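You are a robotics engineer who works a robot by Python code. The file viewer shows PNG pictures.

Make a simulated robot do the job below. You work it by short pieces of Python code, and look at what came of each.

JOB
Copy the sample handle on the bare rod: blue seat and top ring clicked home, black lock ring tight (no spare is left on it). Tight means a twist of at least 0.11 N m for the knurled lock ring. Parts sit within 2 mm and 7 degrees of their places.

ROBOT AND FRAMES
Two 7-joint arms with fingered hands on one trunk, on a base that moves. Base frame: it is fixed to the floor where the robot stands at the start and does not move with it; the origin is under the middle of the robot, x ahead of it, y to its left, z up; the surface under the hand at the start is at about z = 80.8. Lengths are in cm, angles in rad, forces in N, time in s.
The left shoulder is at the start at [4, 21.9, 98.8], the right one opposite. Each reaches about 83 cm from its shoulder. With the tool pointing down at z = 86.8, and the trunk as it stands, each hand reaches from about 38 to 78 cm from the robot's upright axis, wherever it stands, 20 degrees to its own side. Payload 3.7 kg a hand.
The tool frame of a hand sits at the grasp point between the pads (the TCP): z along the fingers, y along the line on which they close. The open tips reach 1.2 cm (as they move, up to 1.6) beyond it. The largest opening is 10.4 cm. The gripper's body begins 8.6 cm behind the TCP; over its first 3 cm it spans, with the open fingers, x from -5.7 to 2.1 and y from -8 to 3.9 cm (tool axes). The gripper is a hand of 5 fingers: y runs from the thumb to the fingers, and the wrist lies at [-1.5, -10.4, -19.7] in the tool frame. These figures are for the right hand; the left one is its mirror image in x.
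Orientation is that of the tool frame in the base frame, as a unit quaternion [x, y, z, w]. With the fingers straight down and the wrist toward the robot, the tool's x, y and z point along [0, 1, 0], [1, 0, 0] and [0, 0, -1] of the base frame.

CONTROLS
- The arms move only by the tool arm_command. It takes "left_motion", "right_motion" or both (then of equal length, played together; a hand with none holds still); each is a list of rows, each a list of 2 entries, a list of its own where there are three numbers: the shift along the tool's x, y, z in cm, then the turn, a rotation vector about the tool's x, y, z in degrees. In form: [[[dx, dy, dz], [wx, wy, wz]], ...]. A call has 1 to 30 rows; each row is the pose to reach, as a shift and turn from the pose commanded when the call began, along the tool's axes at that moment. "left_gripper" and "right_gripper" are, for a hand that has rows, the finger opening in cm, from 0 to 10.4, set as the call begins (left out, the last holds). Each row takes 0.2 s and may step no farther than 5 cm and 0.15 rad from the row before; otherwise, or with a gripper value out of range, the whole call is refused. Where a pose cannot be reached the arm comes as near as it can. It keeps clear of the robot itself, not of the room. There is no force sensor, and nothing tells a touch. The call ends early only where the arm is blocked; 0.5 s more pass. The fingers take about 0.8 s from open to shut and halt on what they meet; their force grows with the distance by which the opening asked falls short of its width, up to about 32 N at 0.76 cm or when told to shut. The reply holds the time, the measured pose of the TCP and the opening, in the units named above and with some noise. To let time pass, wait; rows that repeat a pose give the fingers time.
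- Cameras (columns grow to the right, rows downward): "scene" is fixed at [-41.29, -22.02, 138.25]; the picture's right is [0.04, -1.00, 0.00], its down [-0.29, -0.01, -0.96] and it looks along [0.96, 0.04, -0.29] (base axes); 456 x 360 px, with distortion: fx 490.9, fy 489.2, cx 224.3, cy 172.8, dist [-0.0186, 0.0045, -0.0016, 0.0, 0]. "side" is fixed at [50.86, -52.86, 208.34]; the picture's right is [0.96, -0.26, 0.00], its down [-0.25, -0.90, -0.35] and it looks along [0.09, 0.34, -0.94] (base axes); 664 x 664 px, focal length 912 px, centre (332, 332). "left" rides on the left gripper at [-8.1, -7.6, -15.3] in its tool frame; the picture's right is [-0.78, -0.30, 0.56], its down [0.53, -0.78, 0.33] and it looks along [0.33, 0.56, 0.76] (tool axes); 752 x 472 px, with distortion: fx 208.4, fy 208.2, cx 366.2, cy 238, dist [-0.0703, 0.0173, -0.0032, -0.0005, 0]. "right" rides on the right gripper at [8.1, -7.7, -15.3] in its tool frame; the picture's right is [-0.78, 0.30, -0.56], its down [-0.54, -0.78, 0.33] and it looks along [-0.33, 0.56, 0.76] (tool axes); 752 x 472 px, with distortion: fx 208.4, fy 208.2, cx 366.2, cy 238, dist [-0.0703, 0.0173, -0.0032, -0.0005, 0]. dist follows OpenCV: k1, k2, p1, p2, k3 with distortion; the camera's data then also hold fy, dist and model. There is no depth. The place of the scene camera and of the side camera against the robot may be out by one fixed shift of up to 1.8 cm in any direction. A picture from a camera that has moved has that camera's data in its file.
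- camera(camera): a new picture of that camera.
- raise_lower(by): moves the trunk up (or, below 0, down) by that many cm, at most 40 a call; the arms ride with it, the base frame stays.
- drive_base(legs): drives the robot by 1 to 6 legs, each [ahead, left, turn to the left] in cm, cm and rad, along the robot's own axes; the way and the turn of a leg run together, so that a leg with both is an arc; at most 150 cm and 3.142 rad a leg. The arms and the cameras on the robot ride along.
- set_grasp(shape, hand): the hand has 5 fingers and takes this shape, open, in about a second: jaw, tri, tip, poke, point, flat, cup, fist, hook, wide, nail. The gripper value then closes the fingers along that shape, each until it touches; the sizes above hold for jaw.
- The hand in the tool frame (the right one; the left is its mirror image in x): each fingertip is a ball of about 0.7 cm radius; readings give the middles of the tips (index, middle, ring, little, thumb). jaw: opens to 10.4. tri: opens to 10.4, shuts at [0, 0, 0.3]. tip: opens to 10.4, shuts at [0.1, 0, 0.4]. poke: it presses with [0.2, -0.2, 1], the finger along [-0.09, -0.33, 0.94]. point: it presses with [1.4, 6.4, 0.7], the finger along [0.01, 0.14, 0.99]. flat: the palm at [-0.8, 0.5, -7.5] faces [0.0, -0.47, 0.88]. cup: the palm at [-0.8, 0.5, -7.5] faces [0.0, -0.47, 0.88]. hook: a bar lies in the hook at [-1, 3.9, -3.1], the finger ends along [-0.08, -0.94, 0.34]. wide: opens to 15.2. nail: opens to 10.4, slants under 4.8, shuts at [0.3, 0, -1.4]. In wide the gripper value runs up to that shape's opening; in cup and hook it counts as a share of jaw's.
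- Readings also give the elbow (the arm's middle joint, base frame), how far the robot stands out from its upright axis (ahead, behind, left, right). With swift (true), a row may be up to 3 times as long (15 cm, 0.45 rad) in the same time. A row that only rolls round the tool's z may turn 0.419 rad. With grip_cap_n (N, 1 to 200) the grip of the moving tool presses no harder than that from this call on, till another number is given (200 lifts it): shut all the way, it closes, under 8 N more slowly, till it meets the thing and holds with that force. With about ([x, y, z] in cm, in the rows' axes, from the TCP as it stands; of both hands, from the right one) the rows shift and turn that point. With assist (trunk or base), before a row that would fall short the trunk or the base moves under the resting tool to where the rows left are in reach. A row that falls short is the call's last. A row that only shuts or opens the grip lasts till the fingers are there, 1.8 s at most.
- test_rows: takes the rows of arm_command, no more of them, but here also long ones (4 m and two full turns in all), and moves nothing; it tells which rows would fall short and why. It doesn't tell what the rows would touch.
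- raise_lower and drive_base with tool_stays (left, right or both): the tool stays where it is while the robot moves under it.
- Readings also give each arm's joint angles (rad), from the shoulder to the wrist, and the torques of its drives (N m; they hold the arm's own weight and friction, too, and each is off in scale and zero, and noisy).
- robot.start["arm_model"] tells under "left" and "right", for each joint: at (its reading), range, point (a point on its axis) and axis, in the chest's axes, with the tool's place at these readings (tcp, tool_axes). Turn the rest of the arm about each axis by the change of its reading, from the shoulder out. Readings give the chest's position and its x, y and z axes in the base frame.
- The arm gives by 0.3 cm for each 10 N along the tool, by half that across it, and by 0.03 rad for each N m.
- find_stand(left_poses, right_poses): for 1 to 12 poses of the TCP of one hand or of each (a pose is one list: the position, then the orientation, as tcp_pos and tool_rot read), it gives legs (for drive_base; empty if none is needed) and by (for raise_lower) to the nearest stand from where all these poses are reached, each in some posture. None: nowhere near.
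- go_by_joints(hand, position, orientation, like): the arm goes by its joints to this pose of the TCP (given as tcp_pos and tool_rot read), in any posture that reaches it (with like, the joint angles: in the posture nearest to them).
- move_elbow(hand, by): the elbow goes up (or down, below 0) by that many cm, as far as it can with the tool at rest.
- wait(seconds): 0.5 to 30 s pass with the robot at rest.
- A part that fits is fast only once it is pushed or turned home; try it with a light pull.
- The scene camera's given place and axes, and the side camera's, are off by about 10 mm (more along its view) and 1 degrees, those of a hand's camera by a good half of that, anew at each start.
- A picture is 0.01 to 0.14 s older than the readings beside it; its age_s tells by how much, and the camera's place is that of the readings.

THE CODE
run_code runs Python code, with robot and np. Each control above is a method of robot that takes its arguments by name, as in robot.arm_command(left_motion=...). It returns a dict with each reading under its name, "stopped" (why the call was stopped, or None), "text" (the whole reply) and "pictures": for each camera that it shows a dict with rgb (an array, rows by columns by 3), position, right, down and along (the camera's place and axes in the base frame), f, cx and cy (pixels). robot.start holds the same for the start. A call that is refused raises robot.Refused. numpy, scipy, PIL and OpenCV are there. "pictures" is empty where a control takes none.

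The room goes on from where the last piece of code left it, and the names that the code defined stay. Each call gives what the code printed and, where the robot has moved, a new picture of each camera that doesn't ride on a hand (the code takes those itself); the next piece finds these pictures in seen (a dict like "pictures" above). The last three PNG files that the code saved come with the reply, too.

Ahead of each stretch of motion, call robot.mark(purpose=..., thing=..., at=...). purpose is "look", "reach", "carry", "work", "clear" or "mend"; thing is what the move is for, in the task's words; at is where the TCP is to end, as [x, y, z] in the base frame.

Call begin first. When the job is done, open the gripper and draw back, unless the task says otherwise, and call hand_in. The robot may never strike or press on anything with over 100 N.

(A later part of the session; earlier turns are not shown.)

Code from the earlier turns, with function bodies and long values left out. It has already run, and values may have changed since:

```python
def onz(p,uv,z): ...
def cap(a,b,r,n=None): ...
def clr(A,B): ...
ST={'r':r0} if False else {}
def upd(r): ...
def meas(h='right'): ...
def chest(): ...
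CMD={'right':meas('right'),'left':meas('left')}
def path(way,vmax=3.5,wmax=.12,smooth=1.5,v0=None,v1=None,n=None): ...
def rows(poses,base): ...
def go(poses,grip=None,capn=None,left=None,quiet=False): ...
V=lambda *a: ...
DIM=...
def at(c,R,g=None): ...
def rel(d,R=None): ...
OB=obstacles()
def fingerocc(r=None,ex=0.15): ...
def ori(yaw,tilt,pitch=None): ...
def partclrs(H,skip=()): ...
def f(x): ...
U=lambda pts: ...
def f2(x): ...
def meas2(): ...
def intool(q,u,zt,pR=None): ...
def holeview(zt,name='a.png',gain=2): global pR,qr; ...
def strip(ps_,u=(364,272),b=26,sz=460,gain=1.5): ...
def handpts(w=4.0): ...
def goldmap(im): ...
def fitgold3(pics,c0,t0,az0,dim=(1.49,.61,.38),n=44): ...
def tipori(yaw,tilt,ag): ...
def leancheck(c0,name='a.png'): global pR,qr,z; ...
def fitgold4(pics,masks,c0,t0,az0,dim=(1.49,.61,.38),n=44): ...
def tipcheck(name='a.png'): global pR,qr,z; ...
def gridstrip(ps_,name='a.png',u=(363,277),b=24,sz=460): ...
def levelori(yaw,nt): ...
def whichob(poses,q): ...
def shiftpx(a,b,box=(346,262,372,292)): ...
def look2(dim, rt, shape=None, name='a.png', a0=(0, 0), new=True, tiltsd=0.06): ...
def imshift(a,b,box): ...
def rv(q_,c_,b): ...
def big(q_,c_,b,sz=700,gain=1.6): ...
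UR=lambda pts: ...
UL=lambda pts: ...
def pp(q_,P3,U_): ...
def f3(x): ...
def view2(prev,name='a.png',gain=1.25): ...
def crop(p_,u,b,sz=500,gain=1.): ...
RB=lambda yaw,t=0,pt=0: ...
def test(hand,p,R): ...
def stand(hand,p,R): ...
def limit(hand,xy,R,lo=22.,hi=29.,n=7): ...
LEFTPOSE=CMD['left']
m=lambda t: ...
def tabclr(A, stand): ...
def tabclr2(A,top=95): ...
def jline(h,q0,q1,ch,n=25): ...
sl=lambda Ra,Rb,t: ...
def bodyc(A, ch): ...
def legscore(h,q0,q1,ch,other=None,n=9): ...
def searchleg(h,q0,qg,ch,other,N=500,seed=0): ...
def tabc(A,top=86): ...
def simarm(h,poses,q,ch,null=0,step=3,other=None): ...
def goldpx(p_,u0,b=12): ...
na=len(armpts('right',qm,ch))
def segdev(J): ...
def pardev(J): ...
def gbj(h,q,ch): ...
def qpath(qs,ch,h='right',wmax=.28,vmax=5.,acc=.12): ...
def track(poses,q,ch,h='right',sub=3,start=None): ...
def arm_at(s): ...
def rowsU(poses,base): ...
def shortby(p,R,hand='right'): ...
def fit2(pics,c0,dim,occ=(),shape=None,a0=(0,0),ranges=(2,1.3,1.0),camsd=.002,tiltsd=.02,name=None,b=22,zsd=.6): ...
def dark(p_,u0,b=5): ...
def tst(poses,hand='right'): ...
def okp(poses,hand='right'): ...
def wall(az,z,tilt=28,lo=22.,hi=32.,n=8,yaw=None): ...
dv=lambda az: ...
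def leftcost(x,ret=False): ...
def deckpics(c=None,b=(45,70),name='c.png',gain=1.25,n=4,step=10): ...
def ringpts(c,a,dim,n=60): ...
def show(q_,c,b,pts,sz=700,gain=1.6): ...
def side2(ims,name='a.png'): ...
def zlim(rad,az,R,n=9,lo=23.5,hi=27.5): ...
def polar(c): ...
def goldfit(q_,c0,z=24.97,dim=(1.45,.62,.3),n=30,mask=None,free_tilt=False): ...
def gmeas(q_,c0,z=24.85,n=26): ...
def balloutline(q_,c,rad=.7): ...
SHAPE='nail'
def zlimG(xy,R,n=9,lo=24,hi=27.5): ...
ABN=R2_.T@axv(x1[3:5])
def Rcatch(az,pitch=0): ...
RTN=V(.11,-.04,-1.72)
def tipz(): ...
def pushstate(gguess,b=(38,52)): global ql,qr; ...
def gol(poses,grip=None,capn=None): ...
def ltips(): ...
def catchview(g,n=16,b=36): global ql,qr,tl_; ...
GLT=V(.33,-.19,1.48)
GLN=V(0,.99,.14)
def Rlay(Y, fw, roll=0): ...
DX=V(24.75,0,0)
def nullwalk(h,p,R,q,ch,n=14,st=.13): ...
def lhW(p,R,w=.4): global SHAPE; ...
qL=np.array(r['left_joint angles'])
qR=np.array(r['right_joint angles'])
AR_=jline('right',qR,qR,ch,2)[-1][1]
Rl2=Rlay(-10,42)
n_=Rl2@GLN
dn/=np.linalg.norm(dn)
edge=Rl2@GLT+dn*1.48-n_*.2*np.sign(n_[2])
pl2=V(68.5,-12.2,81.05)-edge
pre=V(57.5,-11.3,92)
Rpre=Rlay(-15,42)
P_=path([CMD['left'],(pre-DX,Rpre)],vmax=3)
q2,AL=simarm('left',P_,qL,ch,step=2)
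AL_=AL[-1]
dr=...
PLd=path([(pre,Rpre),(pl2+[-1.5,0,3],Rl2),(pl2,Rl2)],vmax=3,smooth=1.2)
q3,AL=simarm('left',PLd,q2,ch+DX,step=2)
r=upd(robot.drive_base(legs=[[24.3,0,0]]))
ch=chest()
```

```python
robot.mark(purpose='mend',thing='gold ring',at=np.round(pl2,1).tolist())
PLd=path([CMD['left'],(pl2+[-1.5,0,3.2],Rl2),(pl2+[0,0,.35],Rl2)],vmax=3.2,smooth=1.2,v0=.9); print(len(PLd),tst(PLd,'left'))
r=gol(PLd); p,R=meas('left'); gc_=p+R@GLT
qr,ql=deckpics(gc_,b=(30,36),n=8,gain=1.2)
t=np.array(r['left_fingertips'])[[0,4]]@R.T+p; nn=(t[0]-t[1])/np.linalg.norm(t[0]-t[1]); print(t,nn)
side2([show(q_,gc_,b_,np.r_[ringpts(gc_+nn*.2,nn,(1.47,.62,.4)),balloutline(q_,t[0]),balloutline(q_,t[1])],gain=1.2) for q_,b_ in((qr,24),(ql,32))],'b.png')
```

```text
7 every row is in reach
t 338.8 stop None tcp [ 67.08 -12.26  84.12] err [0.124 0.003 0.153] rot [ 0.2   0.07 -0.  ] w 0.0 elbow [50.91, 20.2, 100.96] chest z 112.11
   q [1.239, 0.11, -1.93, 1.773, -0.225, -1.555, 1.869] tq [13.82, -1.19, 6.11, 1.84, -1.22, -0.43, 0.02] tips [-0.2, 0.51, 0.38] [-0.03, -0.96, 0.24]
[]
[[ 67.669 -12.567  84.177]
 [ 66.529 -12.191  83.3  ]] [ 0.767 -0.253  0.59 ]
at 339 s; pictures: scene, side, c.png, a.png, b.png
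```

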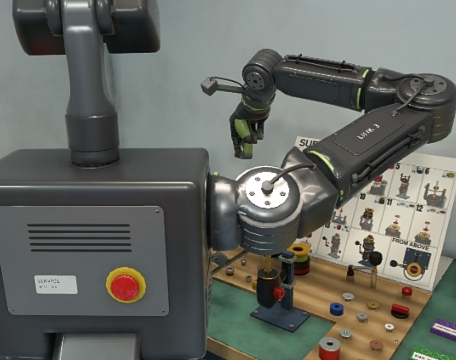

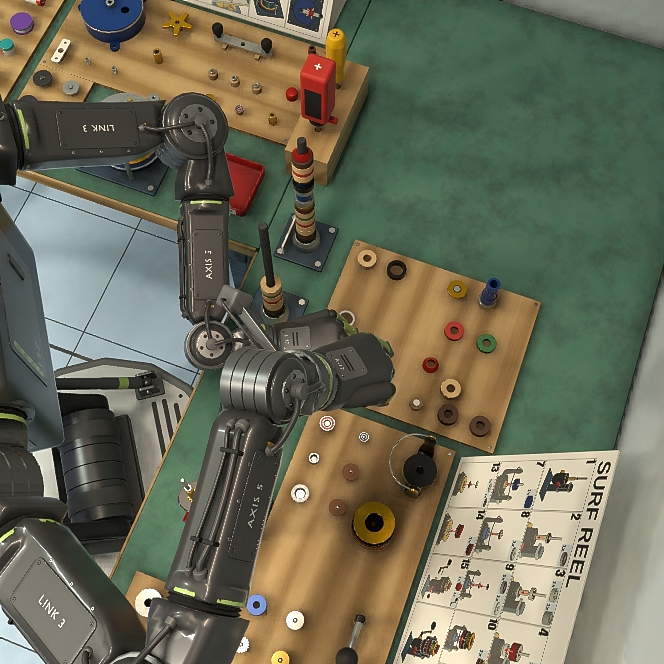

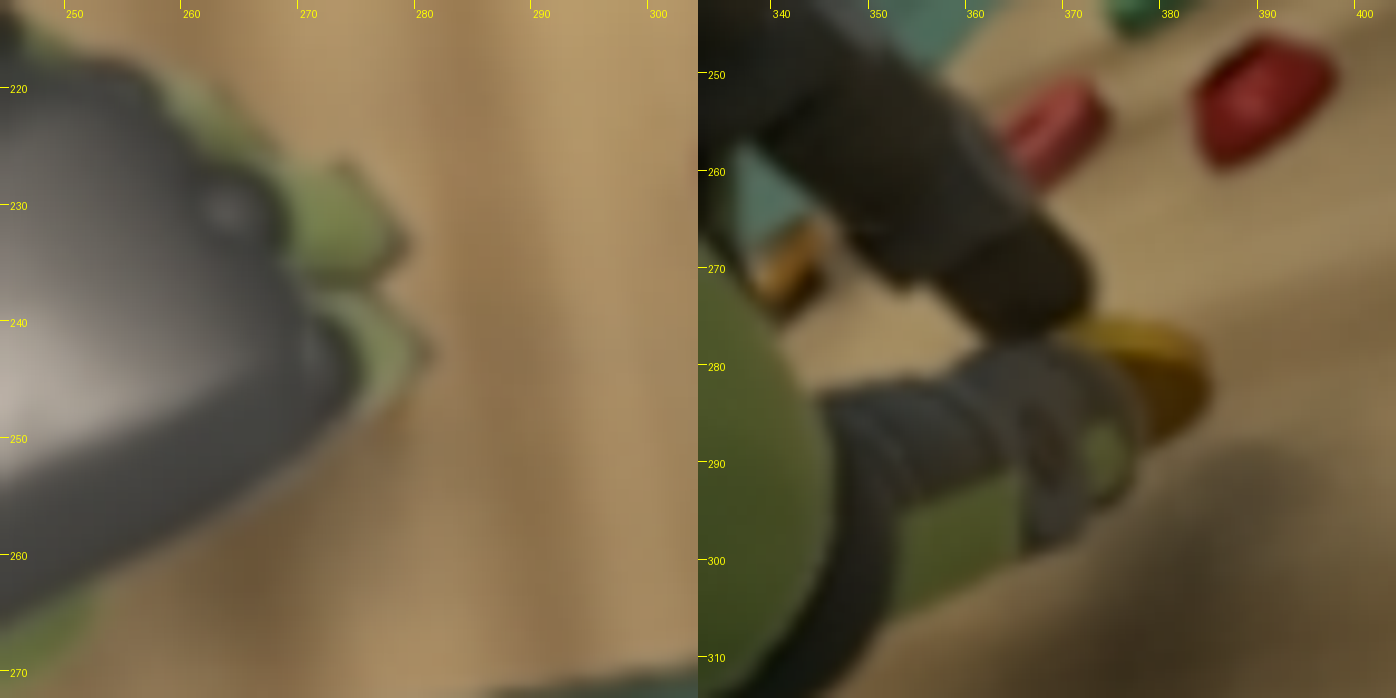

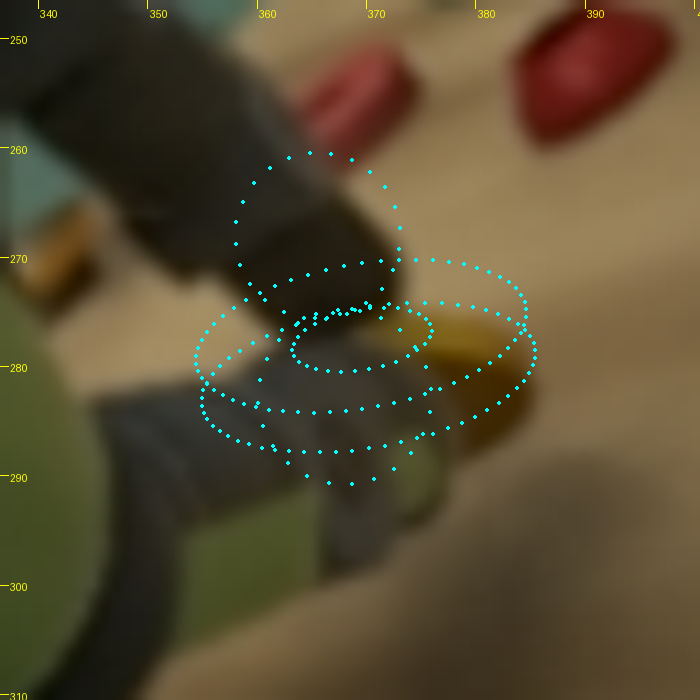

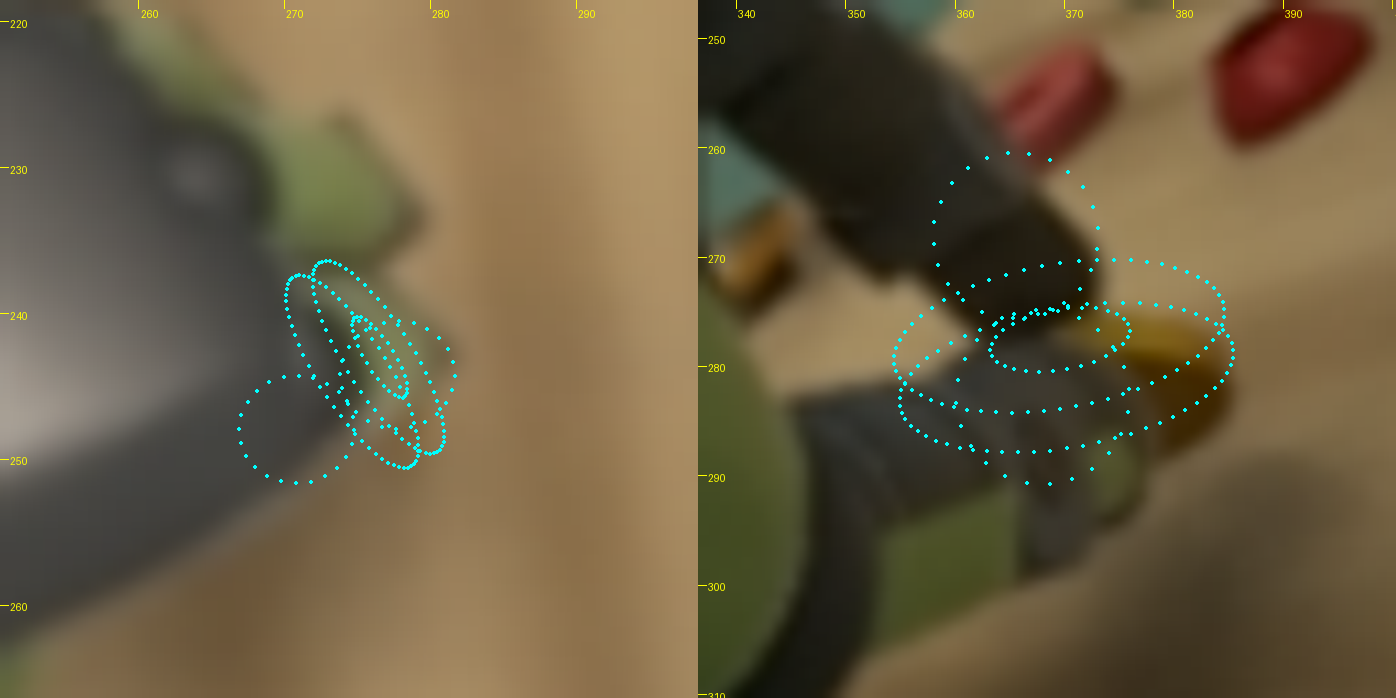

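```python
pl0,Rl0=CMD['left']; bk=-dv(-10)
r=gol([(pl0+[0,0,-.25],Rl0),(pl0+[0,0,-.42],Rl0)])
robot.mark(purpose='clear',thing='gold ring',at=np.round(pl0+bk*4.5+[0,0,1],1).tolist())
pl0,Rl0=CMD['left']
r=gol([(pl0,Rl0),(pl0+bk*.2,Rl0),(pl0+bk*.6+[0,0,-.2],Rl0),(pl0+bk*1.3+[0,0,-.5],Rl0),(pl0+bk*2.2+[0,0,-.6],Rl0),(pl0+bk*3.4+[0,0,0],Rl0),(pl0+bk*4.5+[0,0,1.2],Rl0)],grip=1.6,capn=30)
qr,ql=deckpics(V(66.8,-12,81.2),b=(40,50),n=8,gain=1.2); print(r['right_fingertips'][0],r['right_fingertips'][4])
```

```text
t 339.6 stop None tcp [ 67.15 -12.24  83.71] err [0.194 0.023 0.163] rot [0.17 0.04 0.06] w 0.0 elbow [50.55, 20.55, 101.15] chest z 112.32
   q [1.236, 0.103, -1.946, 1.758, -0.23, -1.552, 1.888] tq [13.31, -1.42, 5.93, 1.85, -1.15, -0.44, -0.02] tips [-0.2, 0.51, 0.38] [-0.03, -0.96, 0.24]
[]
t 342.0 stop None tcp [ 62.42 -11.49  84.69] err [-0.104 -0.009 -0.057] rot [0.17 0.04 0.06] w 1.68 elbow [50.41, 20.86, 100.85] chest z 112.27
   q [1.22, 0.113, -1.958, 1.92, -0.251, -1.707, 1.857] tq [13.69, -2.4, 5.78, 1.88, -1.1, -0.28, -0.03] tips [0.01, 1.46, 0.42] [-0.03, -1.54, 0.34]
[]
[0.19, 1.79, -1.28] [0.23, -2.08, -1.47]
at 342 s; pictures: scene, side, c.png
```

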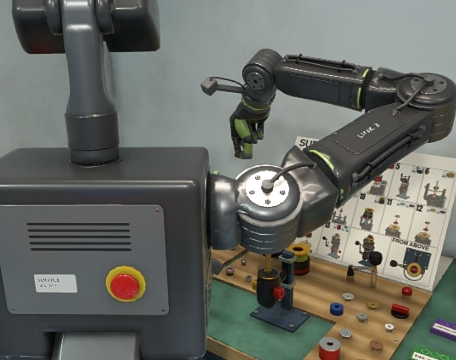

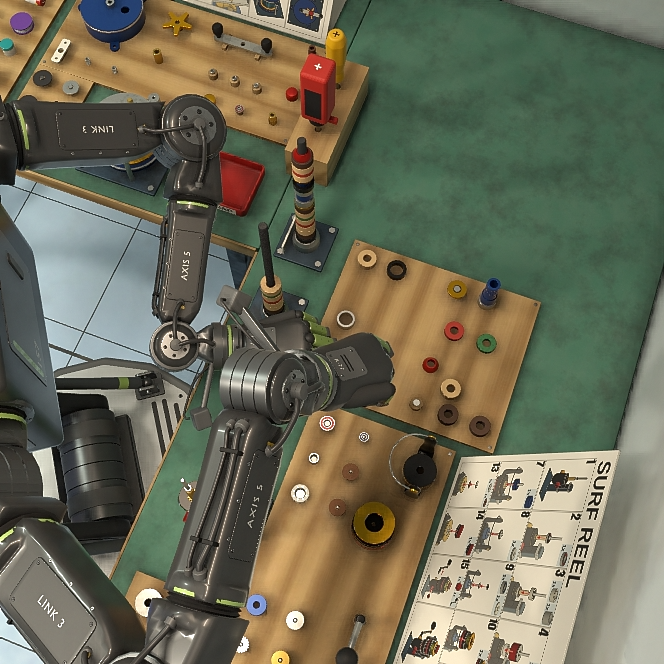

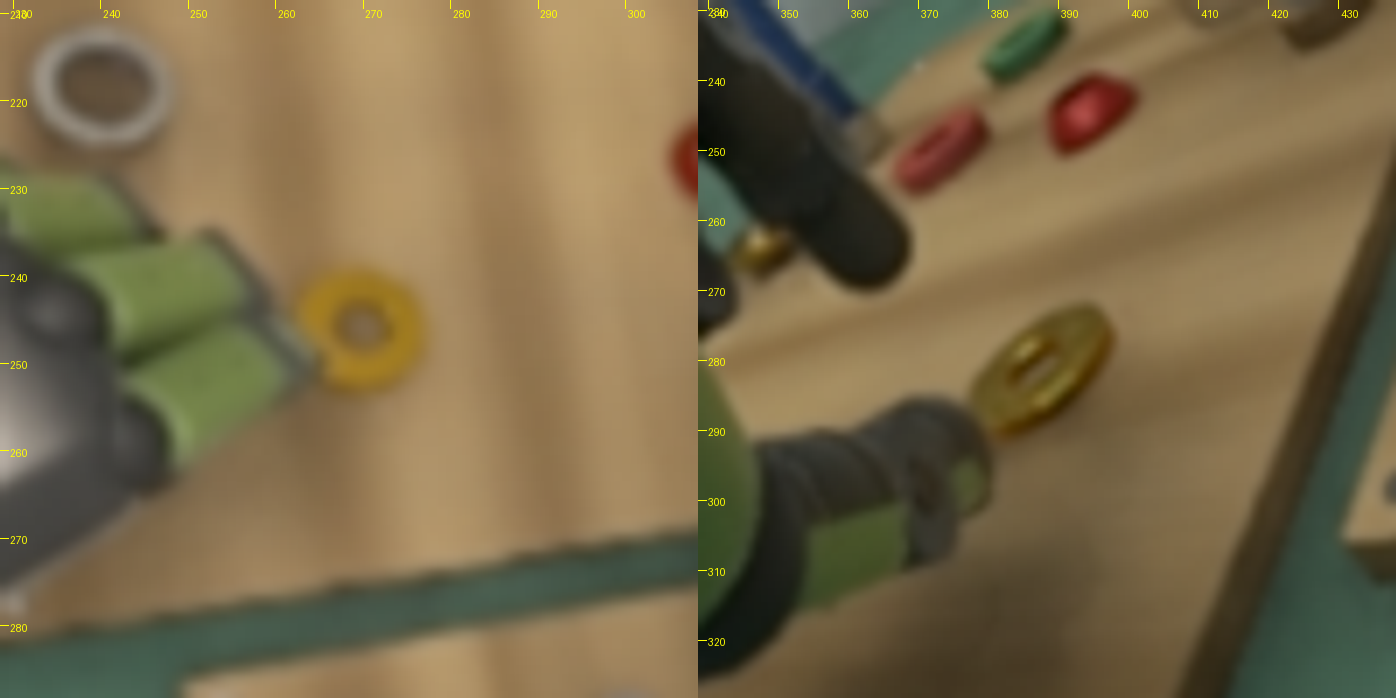

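```python
xg=fit2([qr,ql],onz(qr,(269.8,246),81.1)[0],(1.47,.62,.4),ranges=(3,2,1.3,1.),zsd=.1); print('gold',np.round(xg[:5],2)); GOLD=V(xg[0],xg[1],81.15)
HY=40; BR=GOLD+dv(HY+90)*4.3; BR[2]=80.8+1.25; Rb=ori(HY,-13,0)
pl0,Rl0=CMD['left']; pL,RL=LEFTPOSE
WL=[(pl0,Rl0),(V(55.5,-10.5,95),sl(Rl0,RL,.4)),(V(49,-3,105),sl(Rl0,RL,.85)),(V(50,9,108),RL),(pL,RL)]
PLft=path(WL,vmax=4,smooth=2.2); nl=len(PLft)
endR=(BR+[0,0,.55]-Rb@RTN,Rb)
PR=path([CMD['right'],(endR[0]+[1.5,-5,12],sl(CMD['right'][1],Rb,.7)),(endR[0]+[0,0,3],Rb),endR],vmax=3.6,smooth=1.8); dl=8
PRf=[CMD['right']]*dl+PR; n=max(len(PRf),nl); PRf+= [PRf[-1]]*(n-len(PRf)); PLf=PLft+[PLft[-1]]*(n-nl); print(nl,len(PR),n)
qL=np.array(r['left_joint angles']); qR=np.array(r['right_joint angles'])
qL2,AL=simarm('left',PLf,qL,ch,step=3); qR2,AR_=simarm('right',PRf,qR,ch,step=4)
print('left',{k:round(float(min(clr(a,OB[k]) for a in AL)),1) for k in('rod','spindle','sample','driver')},'right',{k:round(float(min(clr(a,OB[k]) for a in AR_)),1) for k in OB},'between',[round(float(clr(a,b)),1) for a,b in zip(AL[::2],AR_[::2])],partclrs(AR_[-1][na:]))
print(robot.test_rows(left_motion=rows(PLf,CMD['left']),right_motion=rows(PRf,CMD['right']))['text'][:200])
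```

```text
gold [ 67.56 -11.47  80.92  -0.02  -0.01]
17 12 20
0 [ 62. -11.  86.] q [ 1.23  0.12 -1.95  1.96 -0.23 -1.72  1.84] e 0.0 el [ 51.  21. 101.] clear -0.8
3 [ 57. -11.  92.] q [ 1.34  0.16 -1.77  2.24  0.04 -1.82  1.69] e 0.0 el [ 52.  22. 105.] clear 3.9
6 [ 52.  -6. 101.] q [ 1.46  0.28 -1.39  2.48  0.55 -1.92  1.55] e 2.1 el [ 52.  25. 109.] clear 3.0
9 [ 49.   2. 106.] q [ 1.49  0.6  -0.93  2.48  1.09 -1.84  1.34] e 8.6 el [ 48.  35. 111.] clear 4.9
12 [ 53.  12. 107.] q [ 1.26  1.08 -0.63  2.48  1.32 -1.51  0.87] e 3.5 el [ 37.  46. 109.] clear 8.9
15 [ 58.  18. 106.] q [ 1.06  1.28 -0.58  2.36  1.36 -1.25  0.57] e 0.0 el [ 31.  49. 109.] clear 7.5
18 [ 58.  19. 106.] q [ 1.05  1.3  -0.58  2.34  1.36 -1.22  0.54] e 0.0 el [ 30.  49. 109.] clear 7.6
19 [ 58.  19. 106.] q [ 1.05  1.3  -0.58  2.34  1.36 -1.22  0.54] e 0.0 el [ 30.  49. 109.] clear 7.6
0 [ 62. -22. 108.] q [ 2.21  0.99 -1.79  2.07  1.56 -1.25  0.86] e 0.0 el [ 37. -51. 123.] clear 15.3
4 [ 62. -22. 108.] q [ 2.21  0.99 -1.79  2.07  1.56 -1.25  0.86] e 0.0 el [ 37. -51. 123.] clear 15.3
8 [ 62. -22. 107.] q [ 2.2   0.98 -1.8   2.07  1.53 -1.22  0.86] e 0.0 el [ 37. -50. 123.] clear 15.2
12 [ 65. -16.  97.] q [ 1.99  0.8  -1.91  2.06  1.23 -1.02  0.89] e 0.0 el [ 43. -47. 121.] clear 9.3
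16 [ 65. -10.  86.] q [ 1.73  0.56 -2.    1.98  0.84 -0.93  1.02] e 0.0 el [ 49. -41. 116.] clear 0.4
19 [65. -9. 81.] q [ 1.62  0.51 -2.03  1.93  0.7  -0.91  1.07] e 0.0 el [ 50. -39. 113.] clear -1.4
left {'rod': 2.9, 'spindle': 5.2, 'sample': 7.1, 'driver': 9.7} right {'spindle': 6.7, 'post': 9.6, 'rotor': 11.6, 'spool': 17.3, 'poster': 19.8, 'sample': 12.5, 'rod': 4.3, 'driver': 26.3} between [17.5, 14.8, 12.7, 13.9, 13.8, 15.8, 19.0, 21.9, 23.4, 24.0] {'silver': 0.26}
left hand would fall short: row 8, 9, 10, 11, 12, 13, 14, 15, 16, 17, 18, 19, 20 (row 8: joint 4 at its end (1 is at the shoulder); short by 3.8 cm and 0.07 rad; another posture of the arm reaches the
at 342 s; pictures: scene, side
```

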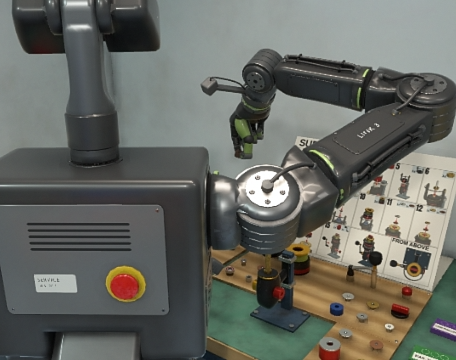

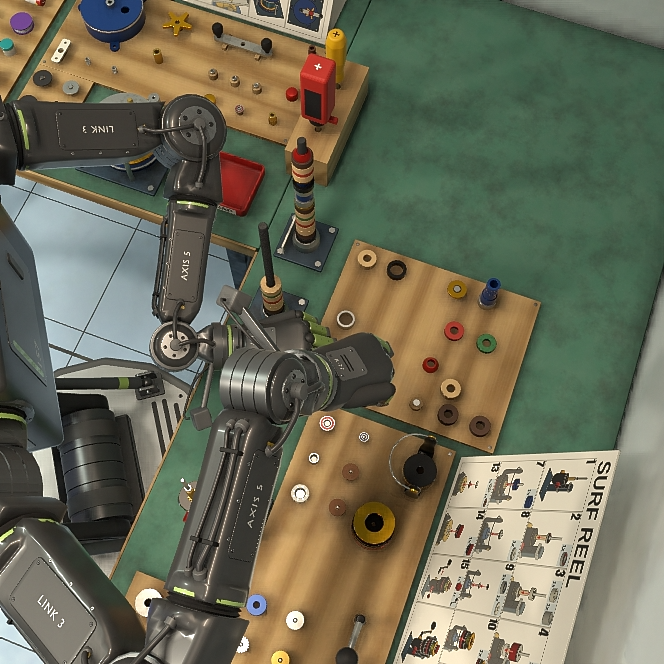

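```python
BR=GOLD+dv(160)*4.3; BR[2]=80.8+1.25
Rm=Rlay(-30,-6)
WL=[(pl0,Rl0),(V(54,-10,95),sl(Rl0,Rm,.6)),(V(48,-3,103),Rm),(V(49,8,106),sl(Rm,RL,.15)),(pL,RL)]
PLft=path(WL,vmax=4,smooth=2.0); nl=len(PLft)
endR=(BR+[0,0,.55]-Rb@RTN,Rb)
PR=path([CMD['right'],(endR[0]+[1.5,-5,12],sl(CMD['right'][1],Rb,.7)),(endR[0]+[0,0,3],Rb),endR],vmax=3.6,smooth=1.8); dl=9
PRf=[CMD['right']]*dl+PR; n=max(len(PRf),nl); PRf+= [PRf[-1]]*(n-len(PRf)); PLf=PLft+[PLft[-1]]*(n-nl); print(nl,len(PR),n)
qL2,AL=simarm('left',PLf,qL,ch,step=3); qR2,AR_=simarm('right',PRf,qR,ch,step=0)
print('left',{k:round(float(min(clr(a,OB[k]) for a in AL)),1) for k in('rod','spindle','sample','driver')},'right',{k:round(float(min(clr(a,OB[k]) for a in AR_)),1) for k in OB},'between',[round(float(clr(a,b)),1) for a,b in zip(AL[::2],AR_[::2])],partclrs(AR_[-1][na:]))
tt=robot.test_rows(left_motion=rows(PLf,CMD['left']),right_motion=rows(PRf,CMD['right']))['text'][:200]; print(tt)
```

```text
18 12 21
0 [ 62. -11.  85.] q [ 1.23  0.13 -1.94  1.96 -0.22 -1.71  1.84] e 0.0 el [ 51.  21. 101.] clear -0.8
3 [ 58. -11.  90.] q [ 1.34  0.19 -1.75  2.18  0.16 -1.71  1.66] e 0.0 el [ 52.  23. 105.] clear 2.6
6 [53. -8. 97.] q [ 1.47  0.24 -1.4   2.3   0.78 -1.76  1.46] e 0.0 el [ 52.  24. 110.] clear 3.1
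9 [ 48.  -1. 103.] q [ 1.56  0.42 -1.06  2.34  1.37 -1.82  1.29] e 0.0 el [ 51.  30. 113.] clear 3.5
12 [ 50.   9. 106.] q [ 1.47  0.85 -0.82  2.43  1.48 -1.73  0.98] e 0.0 el [ 43.  41. 112.] clear 7.9
15 [ 57.  17. 106.] q [ 1.18  1.23 -0.67  2.38  1.38 -1.34  0.62] e 0.0 el [ 33.  48. 109.] clear 7.2
18 [ 58.  19. 106.] q [ 1.11  1.32 -0.65  2.34  1.37 -1.2   0.54] e 0.0 el [ 30.  49. 110.] clear 7.6
20 [ 58.  19. 106.] q [ 1.11  1.32 -0.65  2.34  1.37 -1.2   0.54] e 0.0 el [ 30.  49. 110.] clear 7.6
left {'rod': 2.4, 'spindle': 5.2, 'sample': 7.0, 'driver': 9.7} right {'spindle': 6.4, 'post': 8.5, 'rotor': 10.2, 'spool': 15.8, 'poster': 18.9, 'sample': 14.2, 'rod': 6.5, 'driver': 28.2} between [17.7, 15.4, 12.9, 12.6, 12.6, 14.5, 17.2, 21.9, 24.7, 25.7, 26.3] {}
every row is in reach
left fingertips at the last pose, as now bent (base frame): [[59.6, 18.4, 105.7], [57.2, 20.7, 110.1], [57.4, 22.3, 110.9], [57.6, 23.5, 111.5], [56.9, 19.8, 105.0]]
right finger
at 342 s; pictures: scene, side
```

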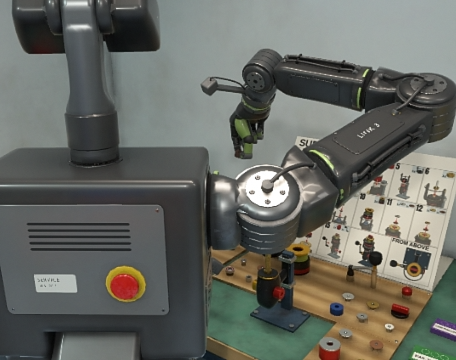

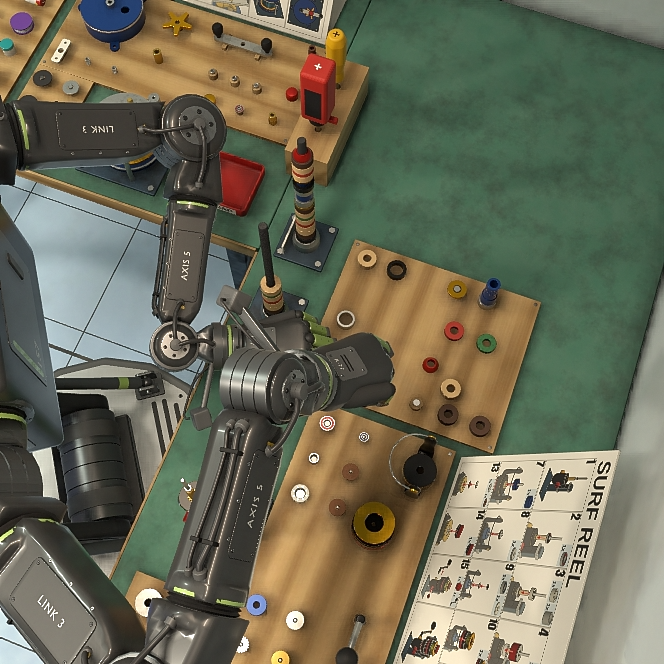

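```python
WL=[(pl0,Rl0),(V(53,-10.8,94.5),sl(Rl0,Rm,.6)),(V(47.3,-3.3,103),Rm),(V(49,8,106),sl(Rm,RL,.15)),(pL,RL)]
PLft=path(WL,vmax=4,smooth=1.8); nl=len(PLft); n=max(len(PR)+dl,nl); PRf=[CMD['right']]*dl+PR; PRf+=[PRf[-1]]*(n-len(PRf)); PLf=PLft+[PLft[-1]]*(n-nl)
qL2,AL=simarm('left',PLf,qL,ch,step=0); print(min(clr(a,OB['rod']) for a in AL))
tt=robot.test_rows(left_motion=rows(PLf,CMD['left']),right_motion=rows(PRf,CMD['right']))['text'][:200]; assert 'every row is in reach' in tt,tt
robot.mark(purpose='mend',thing='brown ring',at=np.round(endR[0],1).tolist())
r=go(PRf,left=PLf); print('left',r['left_tcp_pos'],r['left_joint angles'],r['left_elbow'],'tip z',tipz())
qr,ql=deckpics(BR*.7+GOLD*.3,b=(50,30),n=8,gain=1.2)
p2,R2_=meas2(); cb=p2+R2_@RTN; print(cb,R2_@ABN)
xb=fit2([qr],cb,DIM['brown'],fingerocc(ex=.05),a0=(R2_@ABN)[:2],tiltsd=.06,zsd=.1,name='a.png'); print(xb)
```

```text
3.2803171773306983
t 347.4 stop None tcp [ 63.93 -10.35  80.84] err [ 0.058  0.006 -0.109] rot [-0.13  0.02  0.  ] w 2.29 elbow [48.31, -41.05, 112.84] chest z 111.91
   q [1.616, 0.59, -2.032, 2.005, 0.667, -0.922, 1.058] tq [13.63, -0.83, 6.01, 1.15, -0.56, 0.02, -0.02] tips [0.19, 1.79, -1.28] [0.23, -2.08, -1.47]
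left [58.23, 19.01, 105.63] [1.293, 1.337, -0.84, 2.339, 1.382, -1.162, 0.565] [29.65, 49.45, 111.0] tip z 82.13196001142617
[63.412 -9.916 82.439] [-0.003 -0.022  1.   ]
[63.617 -9.981 82.31  -0.023  0.006 -0.046 -0.022]
at 347 s; pictures: scene, side, c.png, a.png
```

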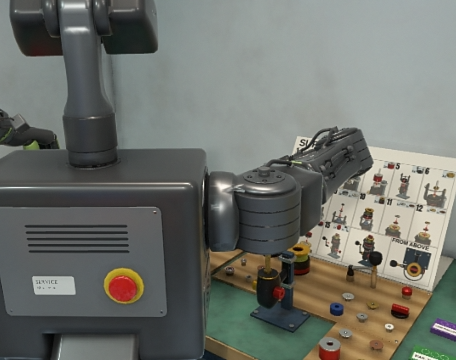

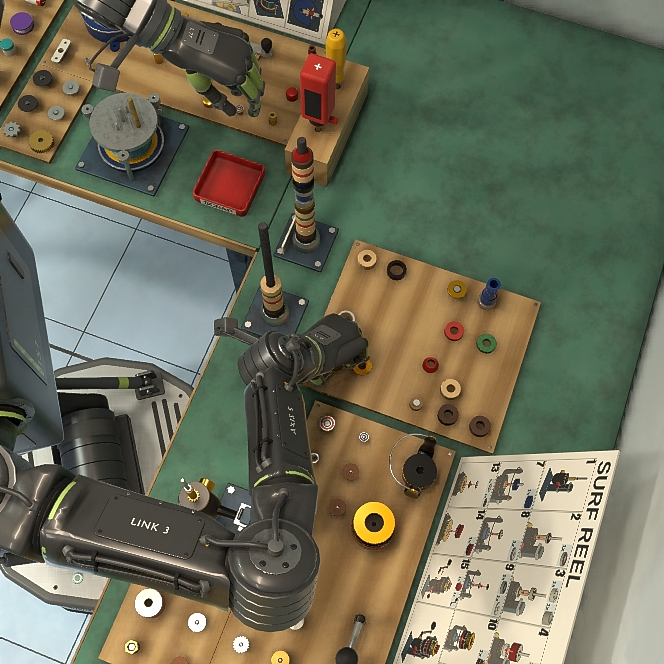

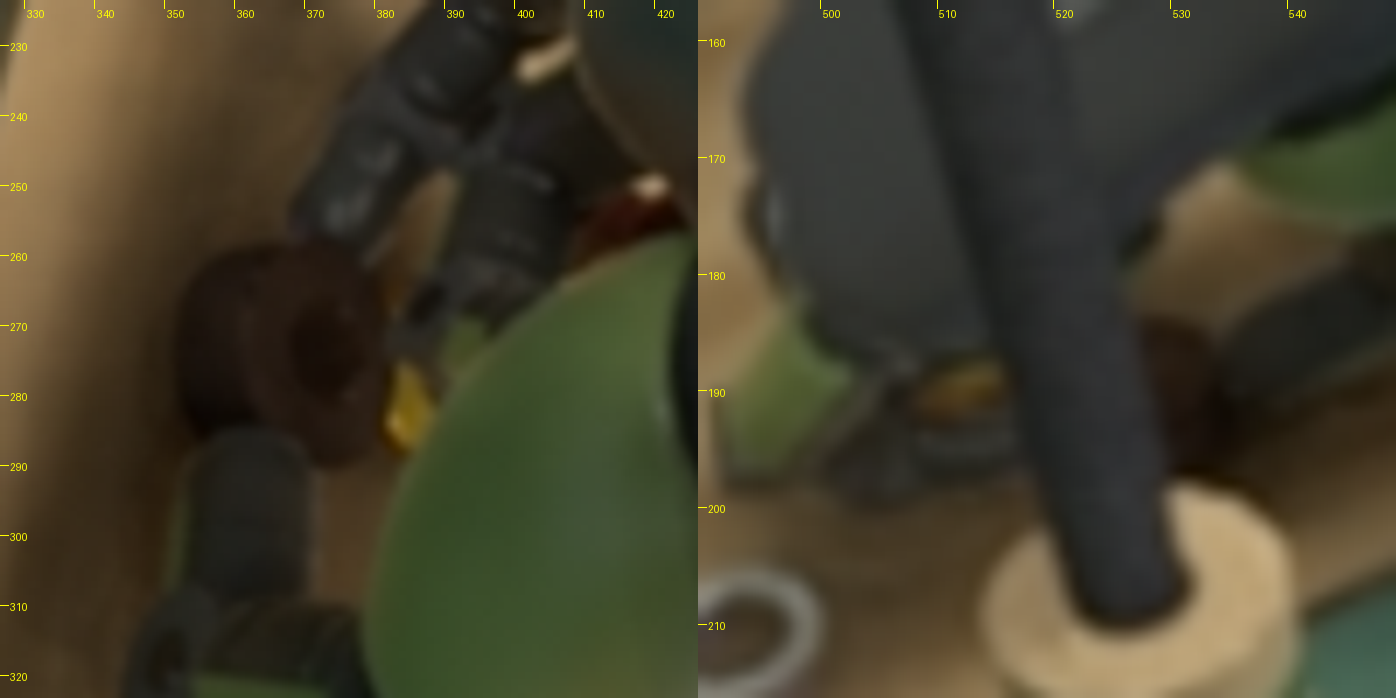

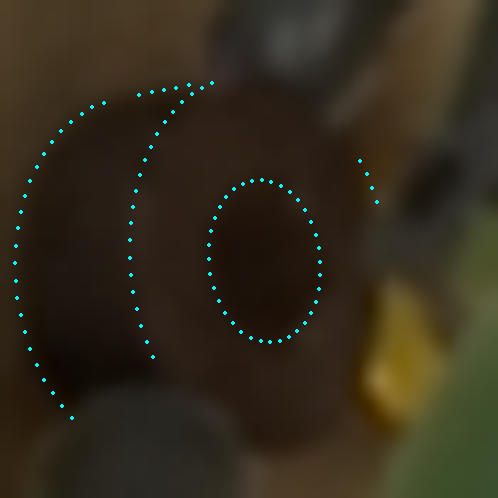

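```python
r=go([rel([0,0,-.18]),rel([0,0,-.3])],quiet=True); print('tip z',tipz())
Rh=ori(HY,0,0); AIMN=V(.17,-.04,-1.45)
hov=at((GOLD[0],GOLD[1],82.9),Rh,AIMN); p0,R0_=CMD['right']
robot.mark(purpose='mend',thing='gold ring',at=np.round(hov[0]-[0,0,1.5],1).tolist())
P_=[CMD['right']]*2+path([(p0,R0_),(p0+[0,0,1.9],R0_),(hov[0]+[0,0,.7],Rh),hov],vmax=1.8,smooth=.5)
r=go(P_,grip=3.9,capn=30)
qr,ql=deckpics(BR*.4+GOLD*.6,b=(55,36),n=10,gain=1.4)
p2,R2_=meas2(); occ=fingerocc(ex=.05)
xg=fit2([qr],V(GOLD[0],GOLD[1],81.15),(1.47,.62,.4),occ,zsd=.005,tiltsd=.003,ranges=(3,2,1.3,1.),name='a.png'); xb=fit2([qr],V(63.6,-10,82.0),DIM['brown'],occ,zsd=.005,tiltsd=.003,ranges=(3,2,1.3,1.),name='b.png')
print('gold',xg,'brown',xb); print('aim cam',p2+R2_@AIMN,'reading',meas()[0]+meas()[1]@AIMN)
```

```text
tip z 81.93196001142616
t 350.7 stop None tcp [ 67.59 -11.47  81.4 ] err [-0.114  0.109 -0.05 ] rot [-0.05 -0.1  -0.05] w 4.06 elbow [47.09, -42.74, 113.77] chest z 112.1
   q [1.662, 0.646, -2.058, 1.791, 1.068, -0.585, 0.761] tq [14.61, -0.98, 6.04, 0.58, -0.17, 0.31, -0.01] tips [0.16, 2.65, -1.47] [0.07, -2.74, -1.47]
gold [ 67.237 -11.433  81.15   -0.      0.001  -0.031  -0.021] brown [63.457 -9.87  82.    -0.005 -0.    -0.031  0.005]
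aim cam [ 67.439 -11.293  82.721] reading [ 67.448 -11.364  82.85 ]
at 351 s; pictures: scene, side, c.png, a.png, b.png
```

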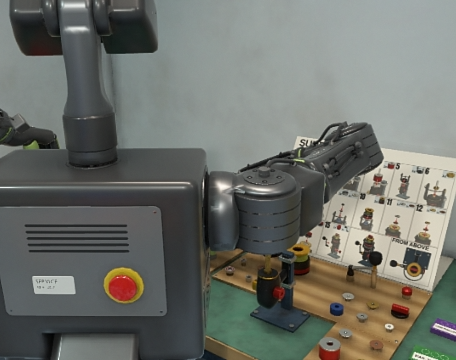

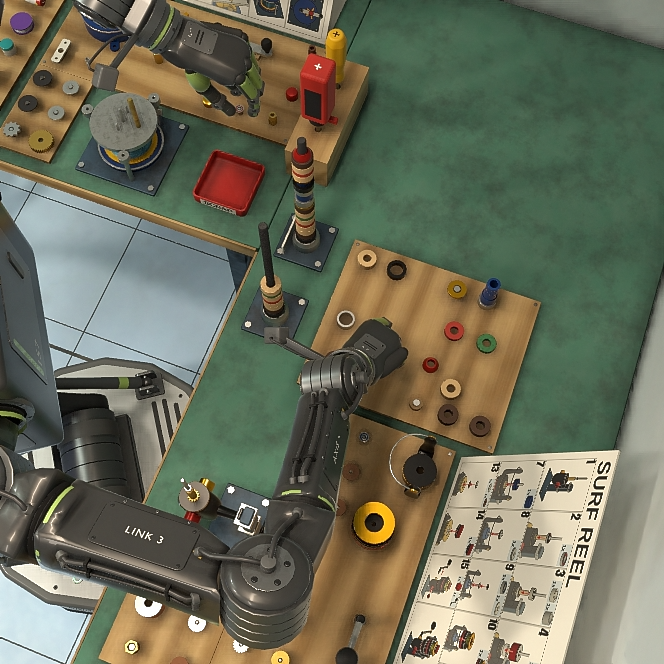

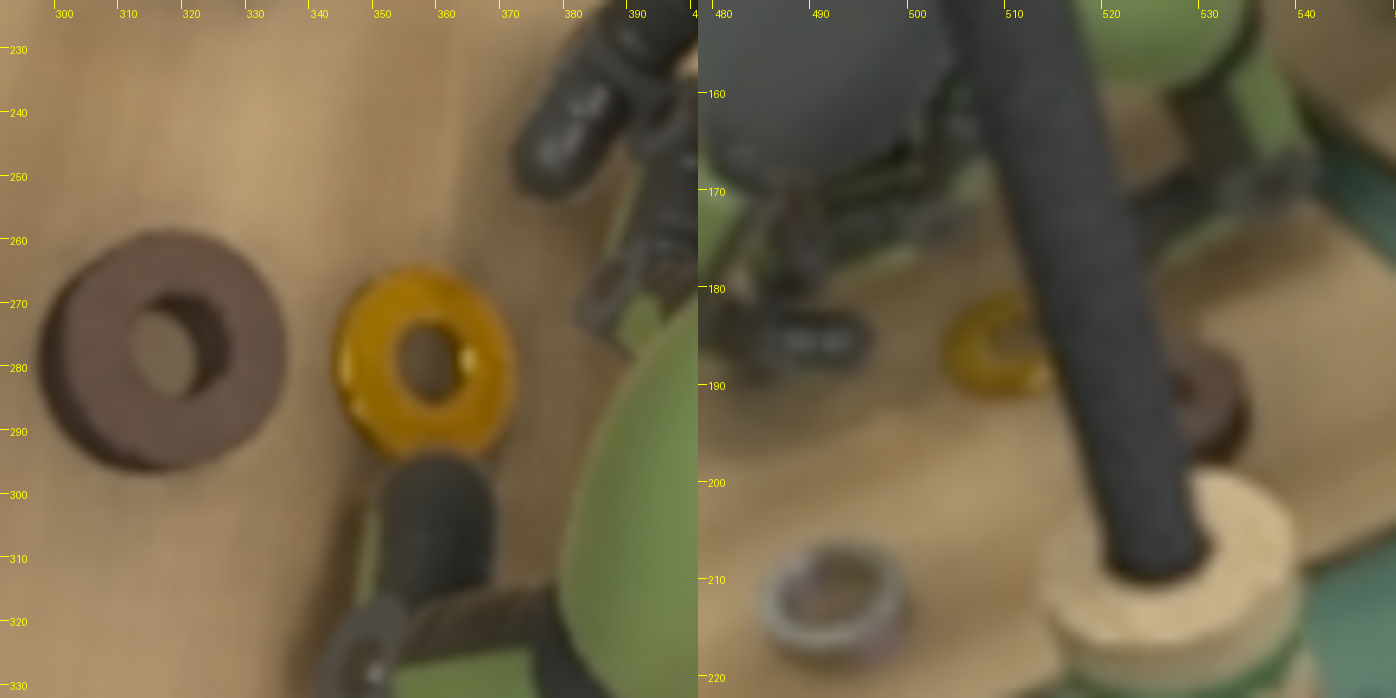

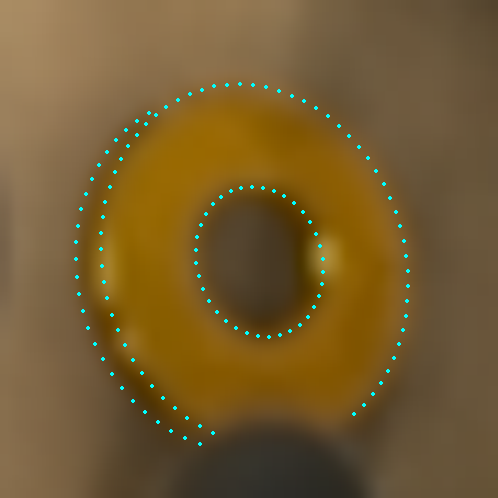

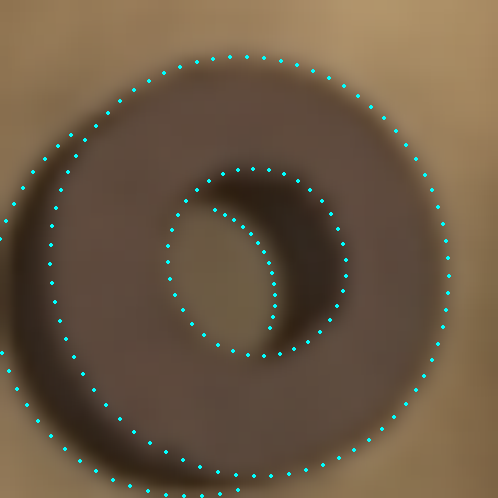

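```python
AIMN=V(.2,-.06,-1.45); a_=p2+R2_@AIMN; dxy=np.r_[xg[:2]-a_[:2],0]; dz=81.3-tipz(); print(dxy,dz)
tq0=ST['r']['right_joint torques']
r=go([rel(dxy*f+[0,0,dz*g]) for f,g in((.7,.35),(1,.7),(1,.92),(1,1))]); print('tip z',tipz(),tq0)
qr,ql=deckpics(BR*.4+GOLD*.6,b=(55,36),n=10,gain=1.4)
p2,R2_=meas2(); occ=fingerocc(ex=.05); zt=(p2+R2_@np.array(r['right_fingertips'])[[0,4]].mean(0))[2]; print('tip z cam',zt)
zb=zt-.58
xg=fit2([qr],V(xg[0],xg[1],zb+.4),(1.47,.62,.4),occ,zsd=.005,tiltsd=.003,ranges=(3,2,1.3,1.),name='a.png'); xb=fit2([qr],V(xb[0],xb[1],zb+1.22),DIM['brown'],occ,zsd=.005,tiltsd=.003,ranges=(3,2,1.3,1.),name='b.png')
print('gold in tool',R2_.T@(xg[:3]-p2),'brown in tool',R2_.T@(xb[:3]-p2),'hop',xb[:2]-xg[:2])
```

```text
[-0.167 -0.15   0.   ] -1.5697505516290846
t 351.8 stop None tcp [ 67.35 -11.61  80.11] err [-0.187  0.119  0.23 ] rot [ 0.06 -0.41 -0.05] w 4.08 elbow [47.27, -42.57, 112.38] chest z 112.19
   q [1.625, 0.646, -2.053, 1.778, 1.023, -0.574, 0.778] tq [11.68, -1.44, 4.64, 0.5, -0.17, 0.14, 0.02] tips [0.15, 2.65, -1.36] [0.07, -2.74, -1.47]
tip z 81.52427391880998 [14.61, -0.98, 6.04, 0.58, -0.17, 0.31, -0.01]
tip z cam 81.51246287675863
gold in tool [ 0.308 -0.298 -1.237] brown in tool [ 3.887 -2.151 -2.081] hop [-3.724  1.554]
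at 352 s; pictures: scene, side, c.png, a.png, b.png
```

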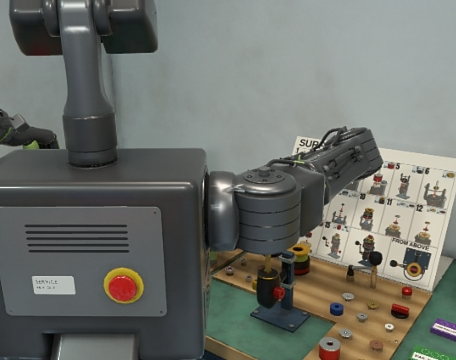

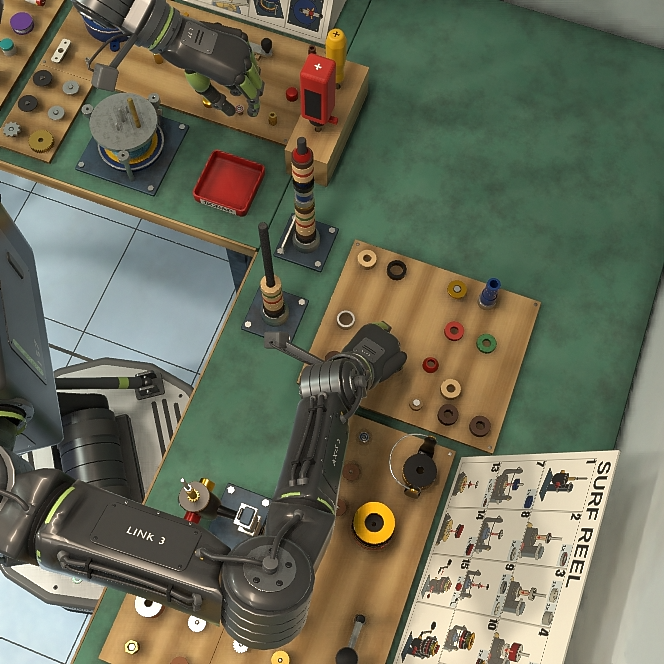

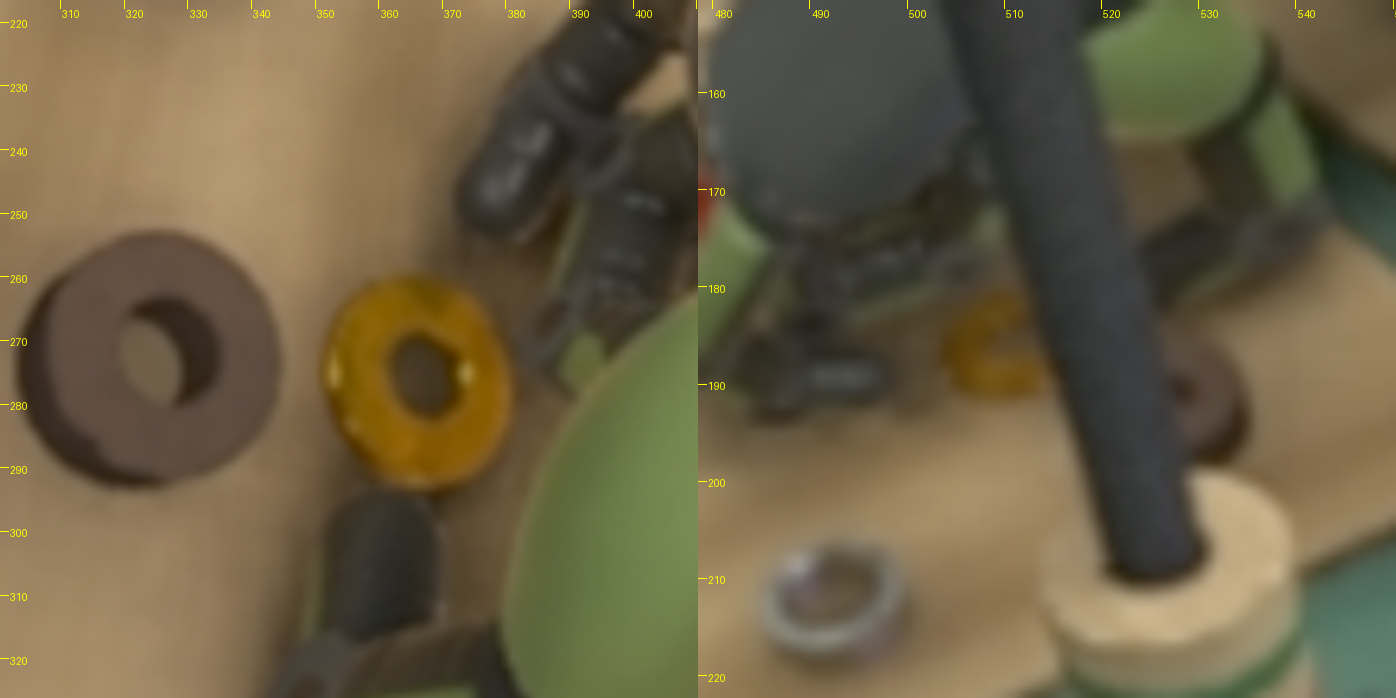

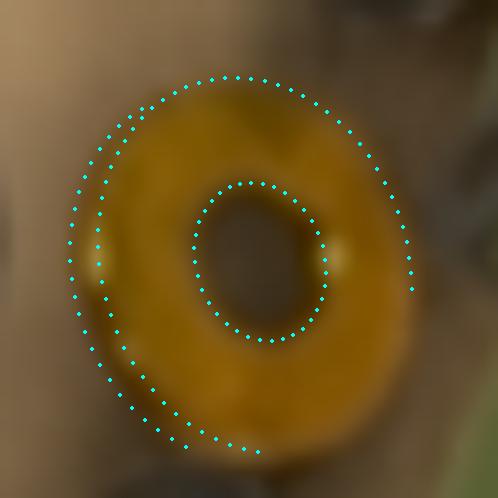

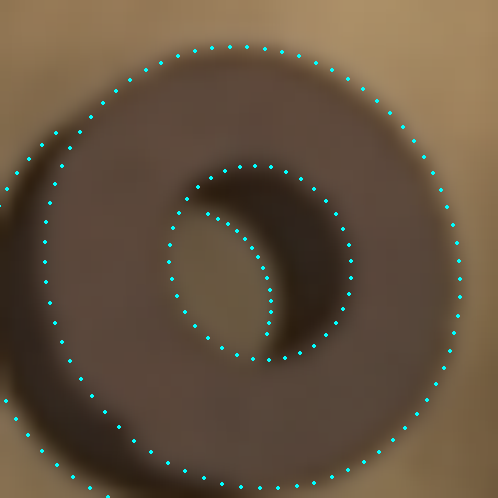

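```python
import inspect
import linecache
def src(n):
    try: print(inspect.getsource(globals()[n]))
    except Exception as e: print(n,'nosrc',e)
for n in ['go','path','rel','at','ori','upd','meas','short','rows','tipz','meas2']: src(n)
```

```text
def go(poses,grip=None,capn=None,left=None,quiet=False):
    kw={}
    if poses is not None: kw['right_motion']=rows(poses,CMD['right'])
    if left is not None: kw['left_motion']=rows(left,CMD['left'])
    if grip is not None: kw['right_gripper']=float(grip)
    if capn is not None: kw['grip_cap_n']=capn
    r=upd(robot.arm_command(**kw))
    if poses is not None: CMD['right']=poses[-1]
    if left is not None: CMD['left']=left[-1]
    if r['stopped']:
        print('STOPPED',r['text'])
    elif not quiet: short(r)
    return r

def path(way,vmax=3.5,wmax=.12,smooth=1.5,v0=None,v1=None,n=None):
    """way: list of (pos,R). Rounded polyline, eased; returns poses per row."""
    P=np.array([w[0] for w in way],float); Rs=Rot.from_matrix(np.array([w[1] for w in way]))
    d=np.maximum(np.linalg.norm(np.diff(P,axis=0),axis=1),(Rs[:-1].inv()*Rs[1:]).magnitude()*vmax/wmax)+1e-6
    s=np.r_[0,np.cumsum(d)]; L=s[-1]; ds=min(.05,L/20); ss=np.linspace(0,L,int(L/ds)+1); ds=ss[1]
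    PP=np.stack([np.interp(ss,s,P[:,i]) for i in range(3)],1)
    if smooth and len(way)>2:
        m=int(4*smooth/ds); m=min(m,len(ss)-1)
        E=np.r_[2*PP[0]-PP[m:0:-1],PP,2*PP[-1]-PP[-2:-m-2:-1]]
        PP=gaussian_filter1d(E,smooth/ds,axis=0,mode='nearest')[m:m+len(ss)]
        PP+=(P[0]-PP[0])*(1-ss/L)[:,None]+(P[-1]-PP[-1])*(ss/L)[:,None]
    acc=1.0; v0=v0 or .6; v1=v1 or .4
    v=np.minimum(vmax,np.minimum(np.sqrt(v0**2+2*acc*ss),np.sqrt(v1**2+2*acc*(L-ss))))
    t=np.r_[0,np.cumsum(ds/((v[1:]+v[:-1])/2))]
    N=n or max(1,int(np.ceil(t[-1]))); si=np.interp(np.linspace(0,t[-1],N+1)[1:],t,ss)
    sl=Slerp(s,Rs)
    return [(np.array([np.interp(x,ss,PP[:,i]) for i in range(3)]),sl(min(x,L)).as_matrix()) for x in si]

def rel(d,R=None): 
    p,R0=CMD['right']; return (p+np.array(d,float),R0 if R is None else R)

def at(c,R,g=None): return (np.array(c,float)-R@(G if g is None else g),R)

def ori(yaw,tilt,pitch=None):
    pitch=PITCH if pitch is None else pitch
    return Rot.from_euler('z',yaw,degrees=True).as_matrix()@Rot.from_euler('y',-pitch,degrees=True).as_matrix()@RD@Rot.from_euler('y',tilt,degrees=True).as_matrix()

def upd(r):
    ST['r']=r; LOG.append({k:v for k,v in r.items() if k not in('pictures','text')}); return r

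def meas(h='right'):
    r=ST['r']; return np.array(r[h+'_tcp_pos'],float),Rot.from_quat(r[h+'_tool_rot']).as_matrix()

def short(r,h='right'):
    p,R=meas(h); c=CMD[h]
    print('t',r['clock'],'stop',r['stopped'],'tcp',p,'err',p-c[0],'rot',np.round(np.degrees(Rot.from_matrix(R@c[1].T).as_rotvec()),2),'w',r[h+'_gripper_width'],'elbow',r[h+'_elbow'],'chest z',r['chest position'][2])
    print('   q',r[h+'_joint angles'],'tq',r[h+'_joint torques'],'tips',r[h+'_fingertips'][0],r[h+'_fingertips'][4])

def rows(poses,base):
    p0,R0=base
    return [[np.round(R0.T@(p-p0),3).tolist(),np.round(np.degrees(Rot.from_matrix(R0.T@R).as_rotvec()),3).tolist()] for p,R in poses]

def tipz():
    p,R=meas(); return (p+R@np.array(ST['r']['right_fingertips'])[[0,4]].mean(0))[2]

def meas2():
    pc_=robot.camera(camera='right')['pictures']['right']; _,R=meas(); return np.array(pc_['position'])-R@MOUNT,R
at 352 s; pictures: none, as the robot has not moved
```

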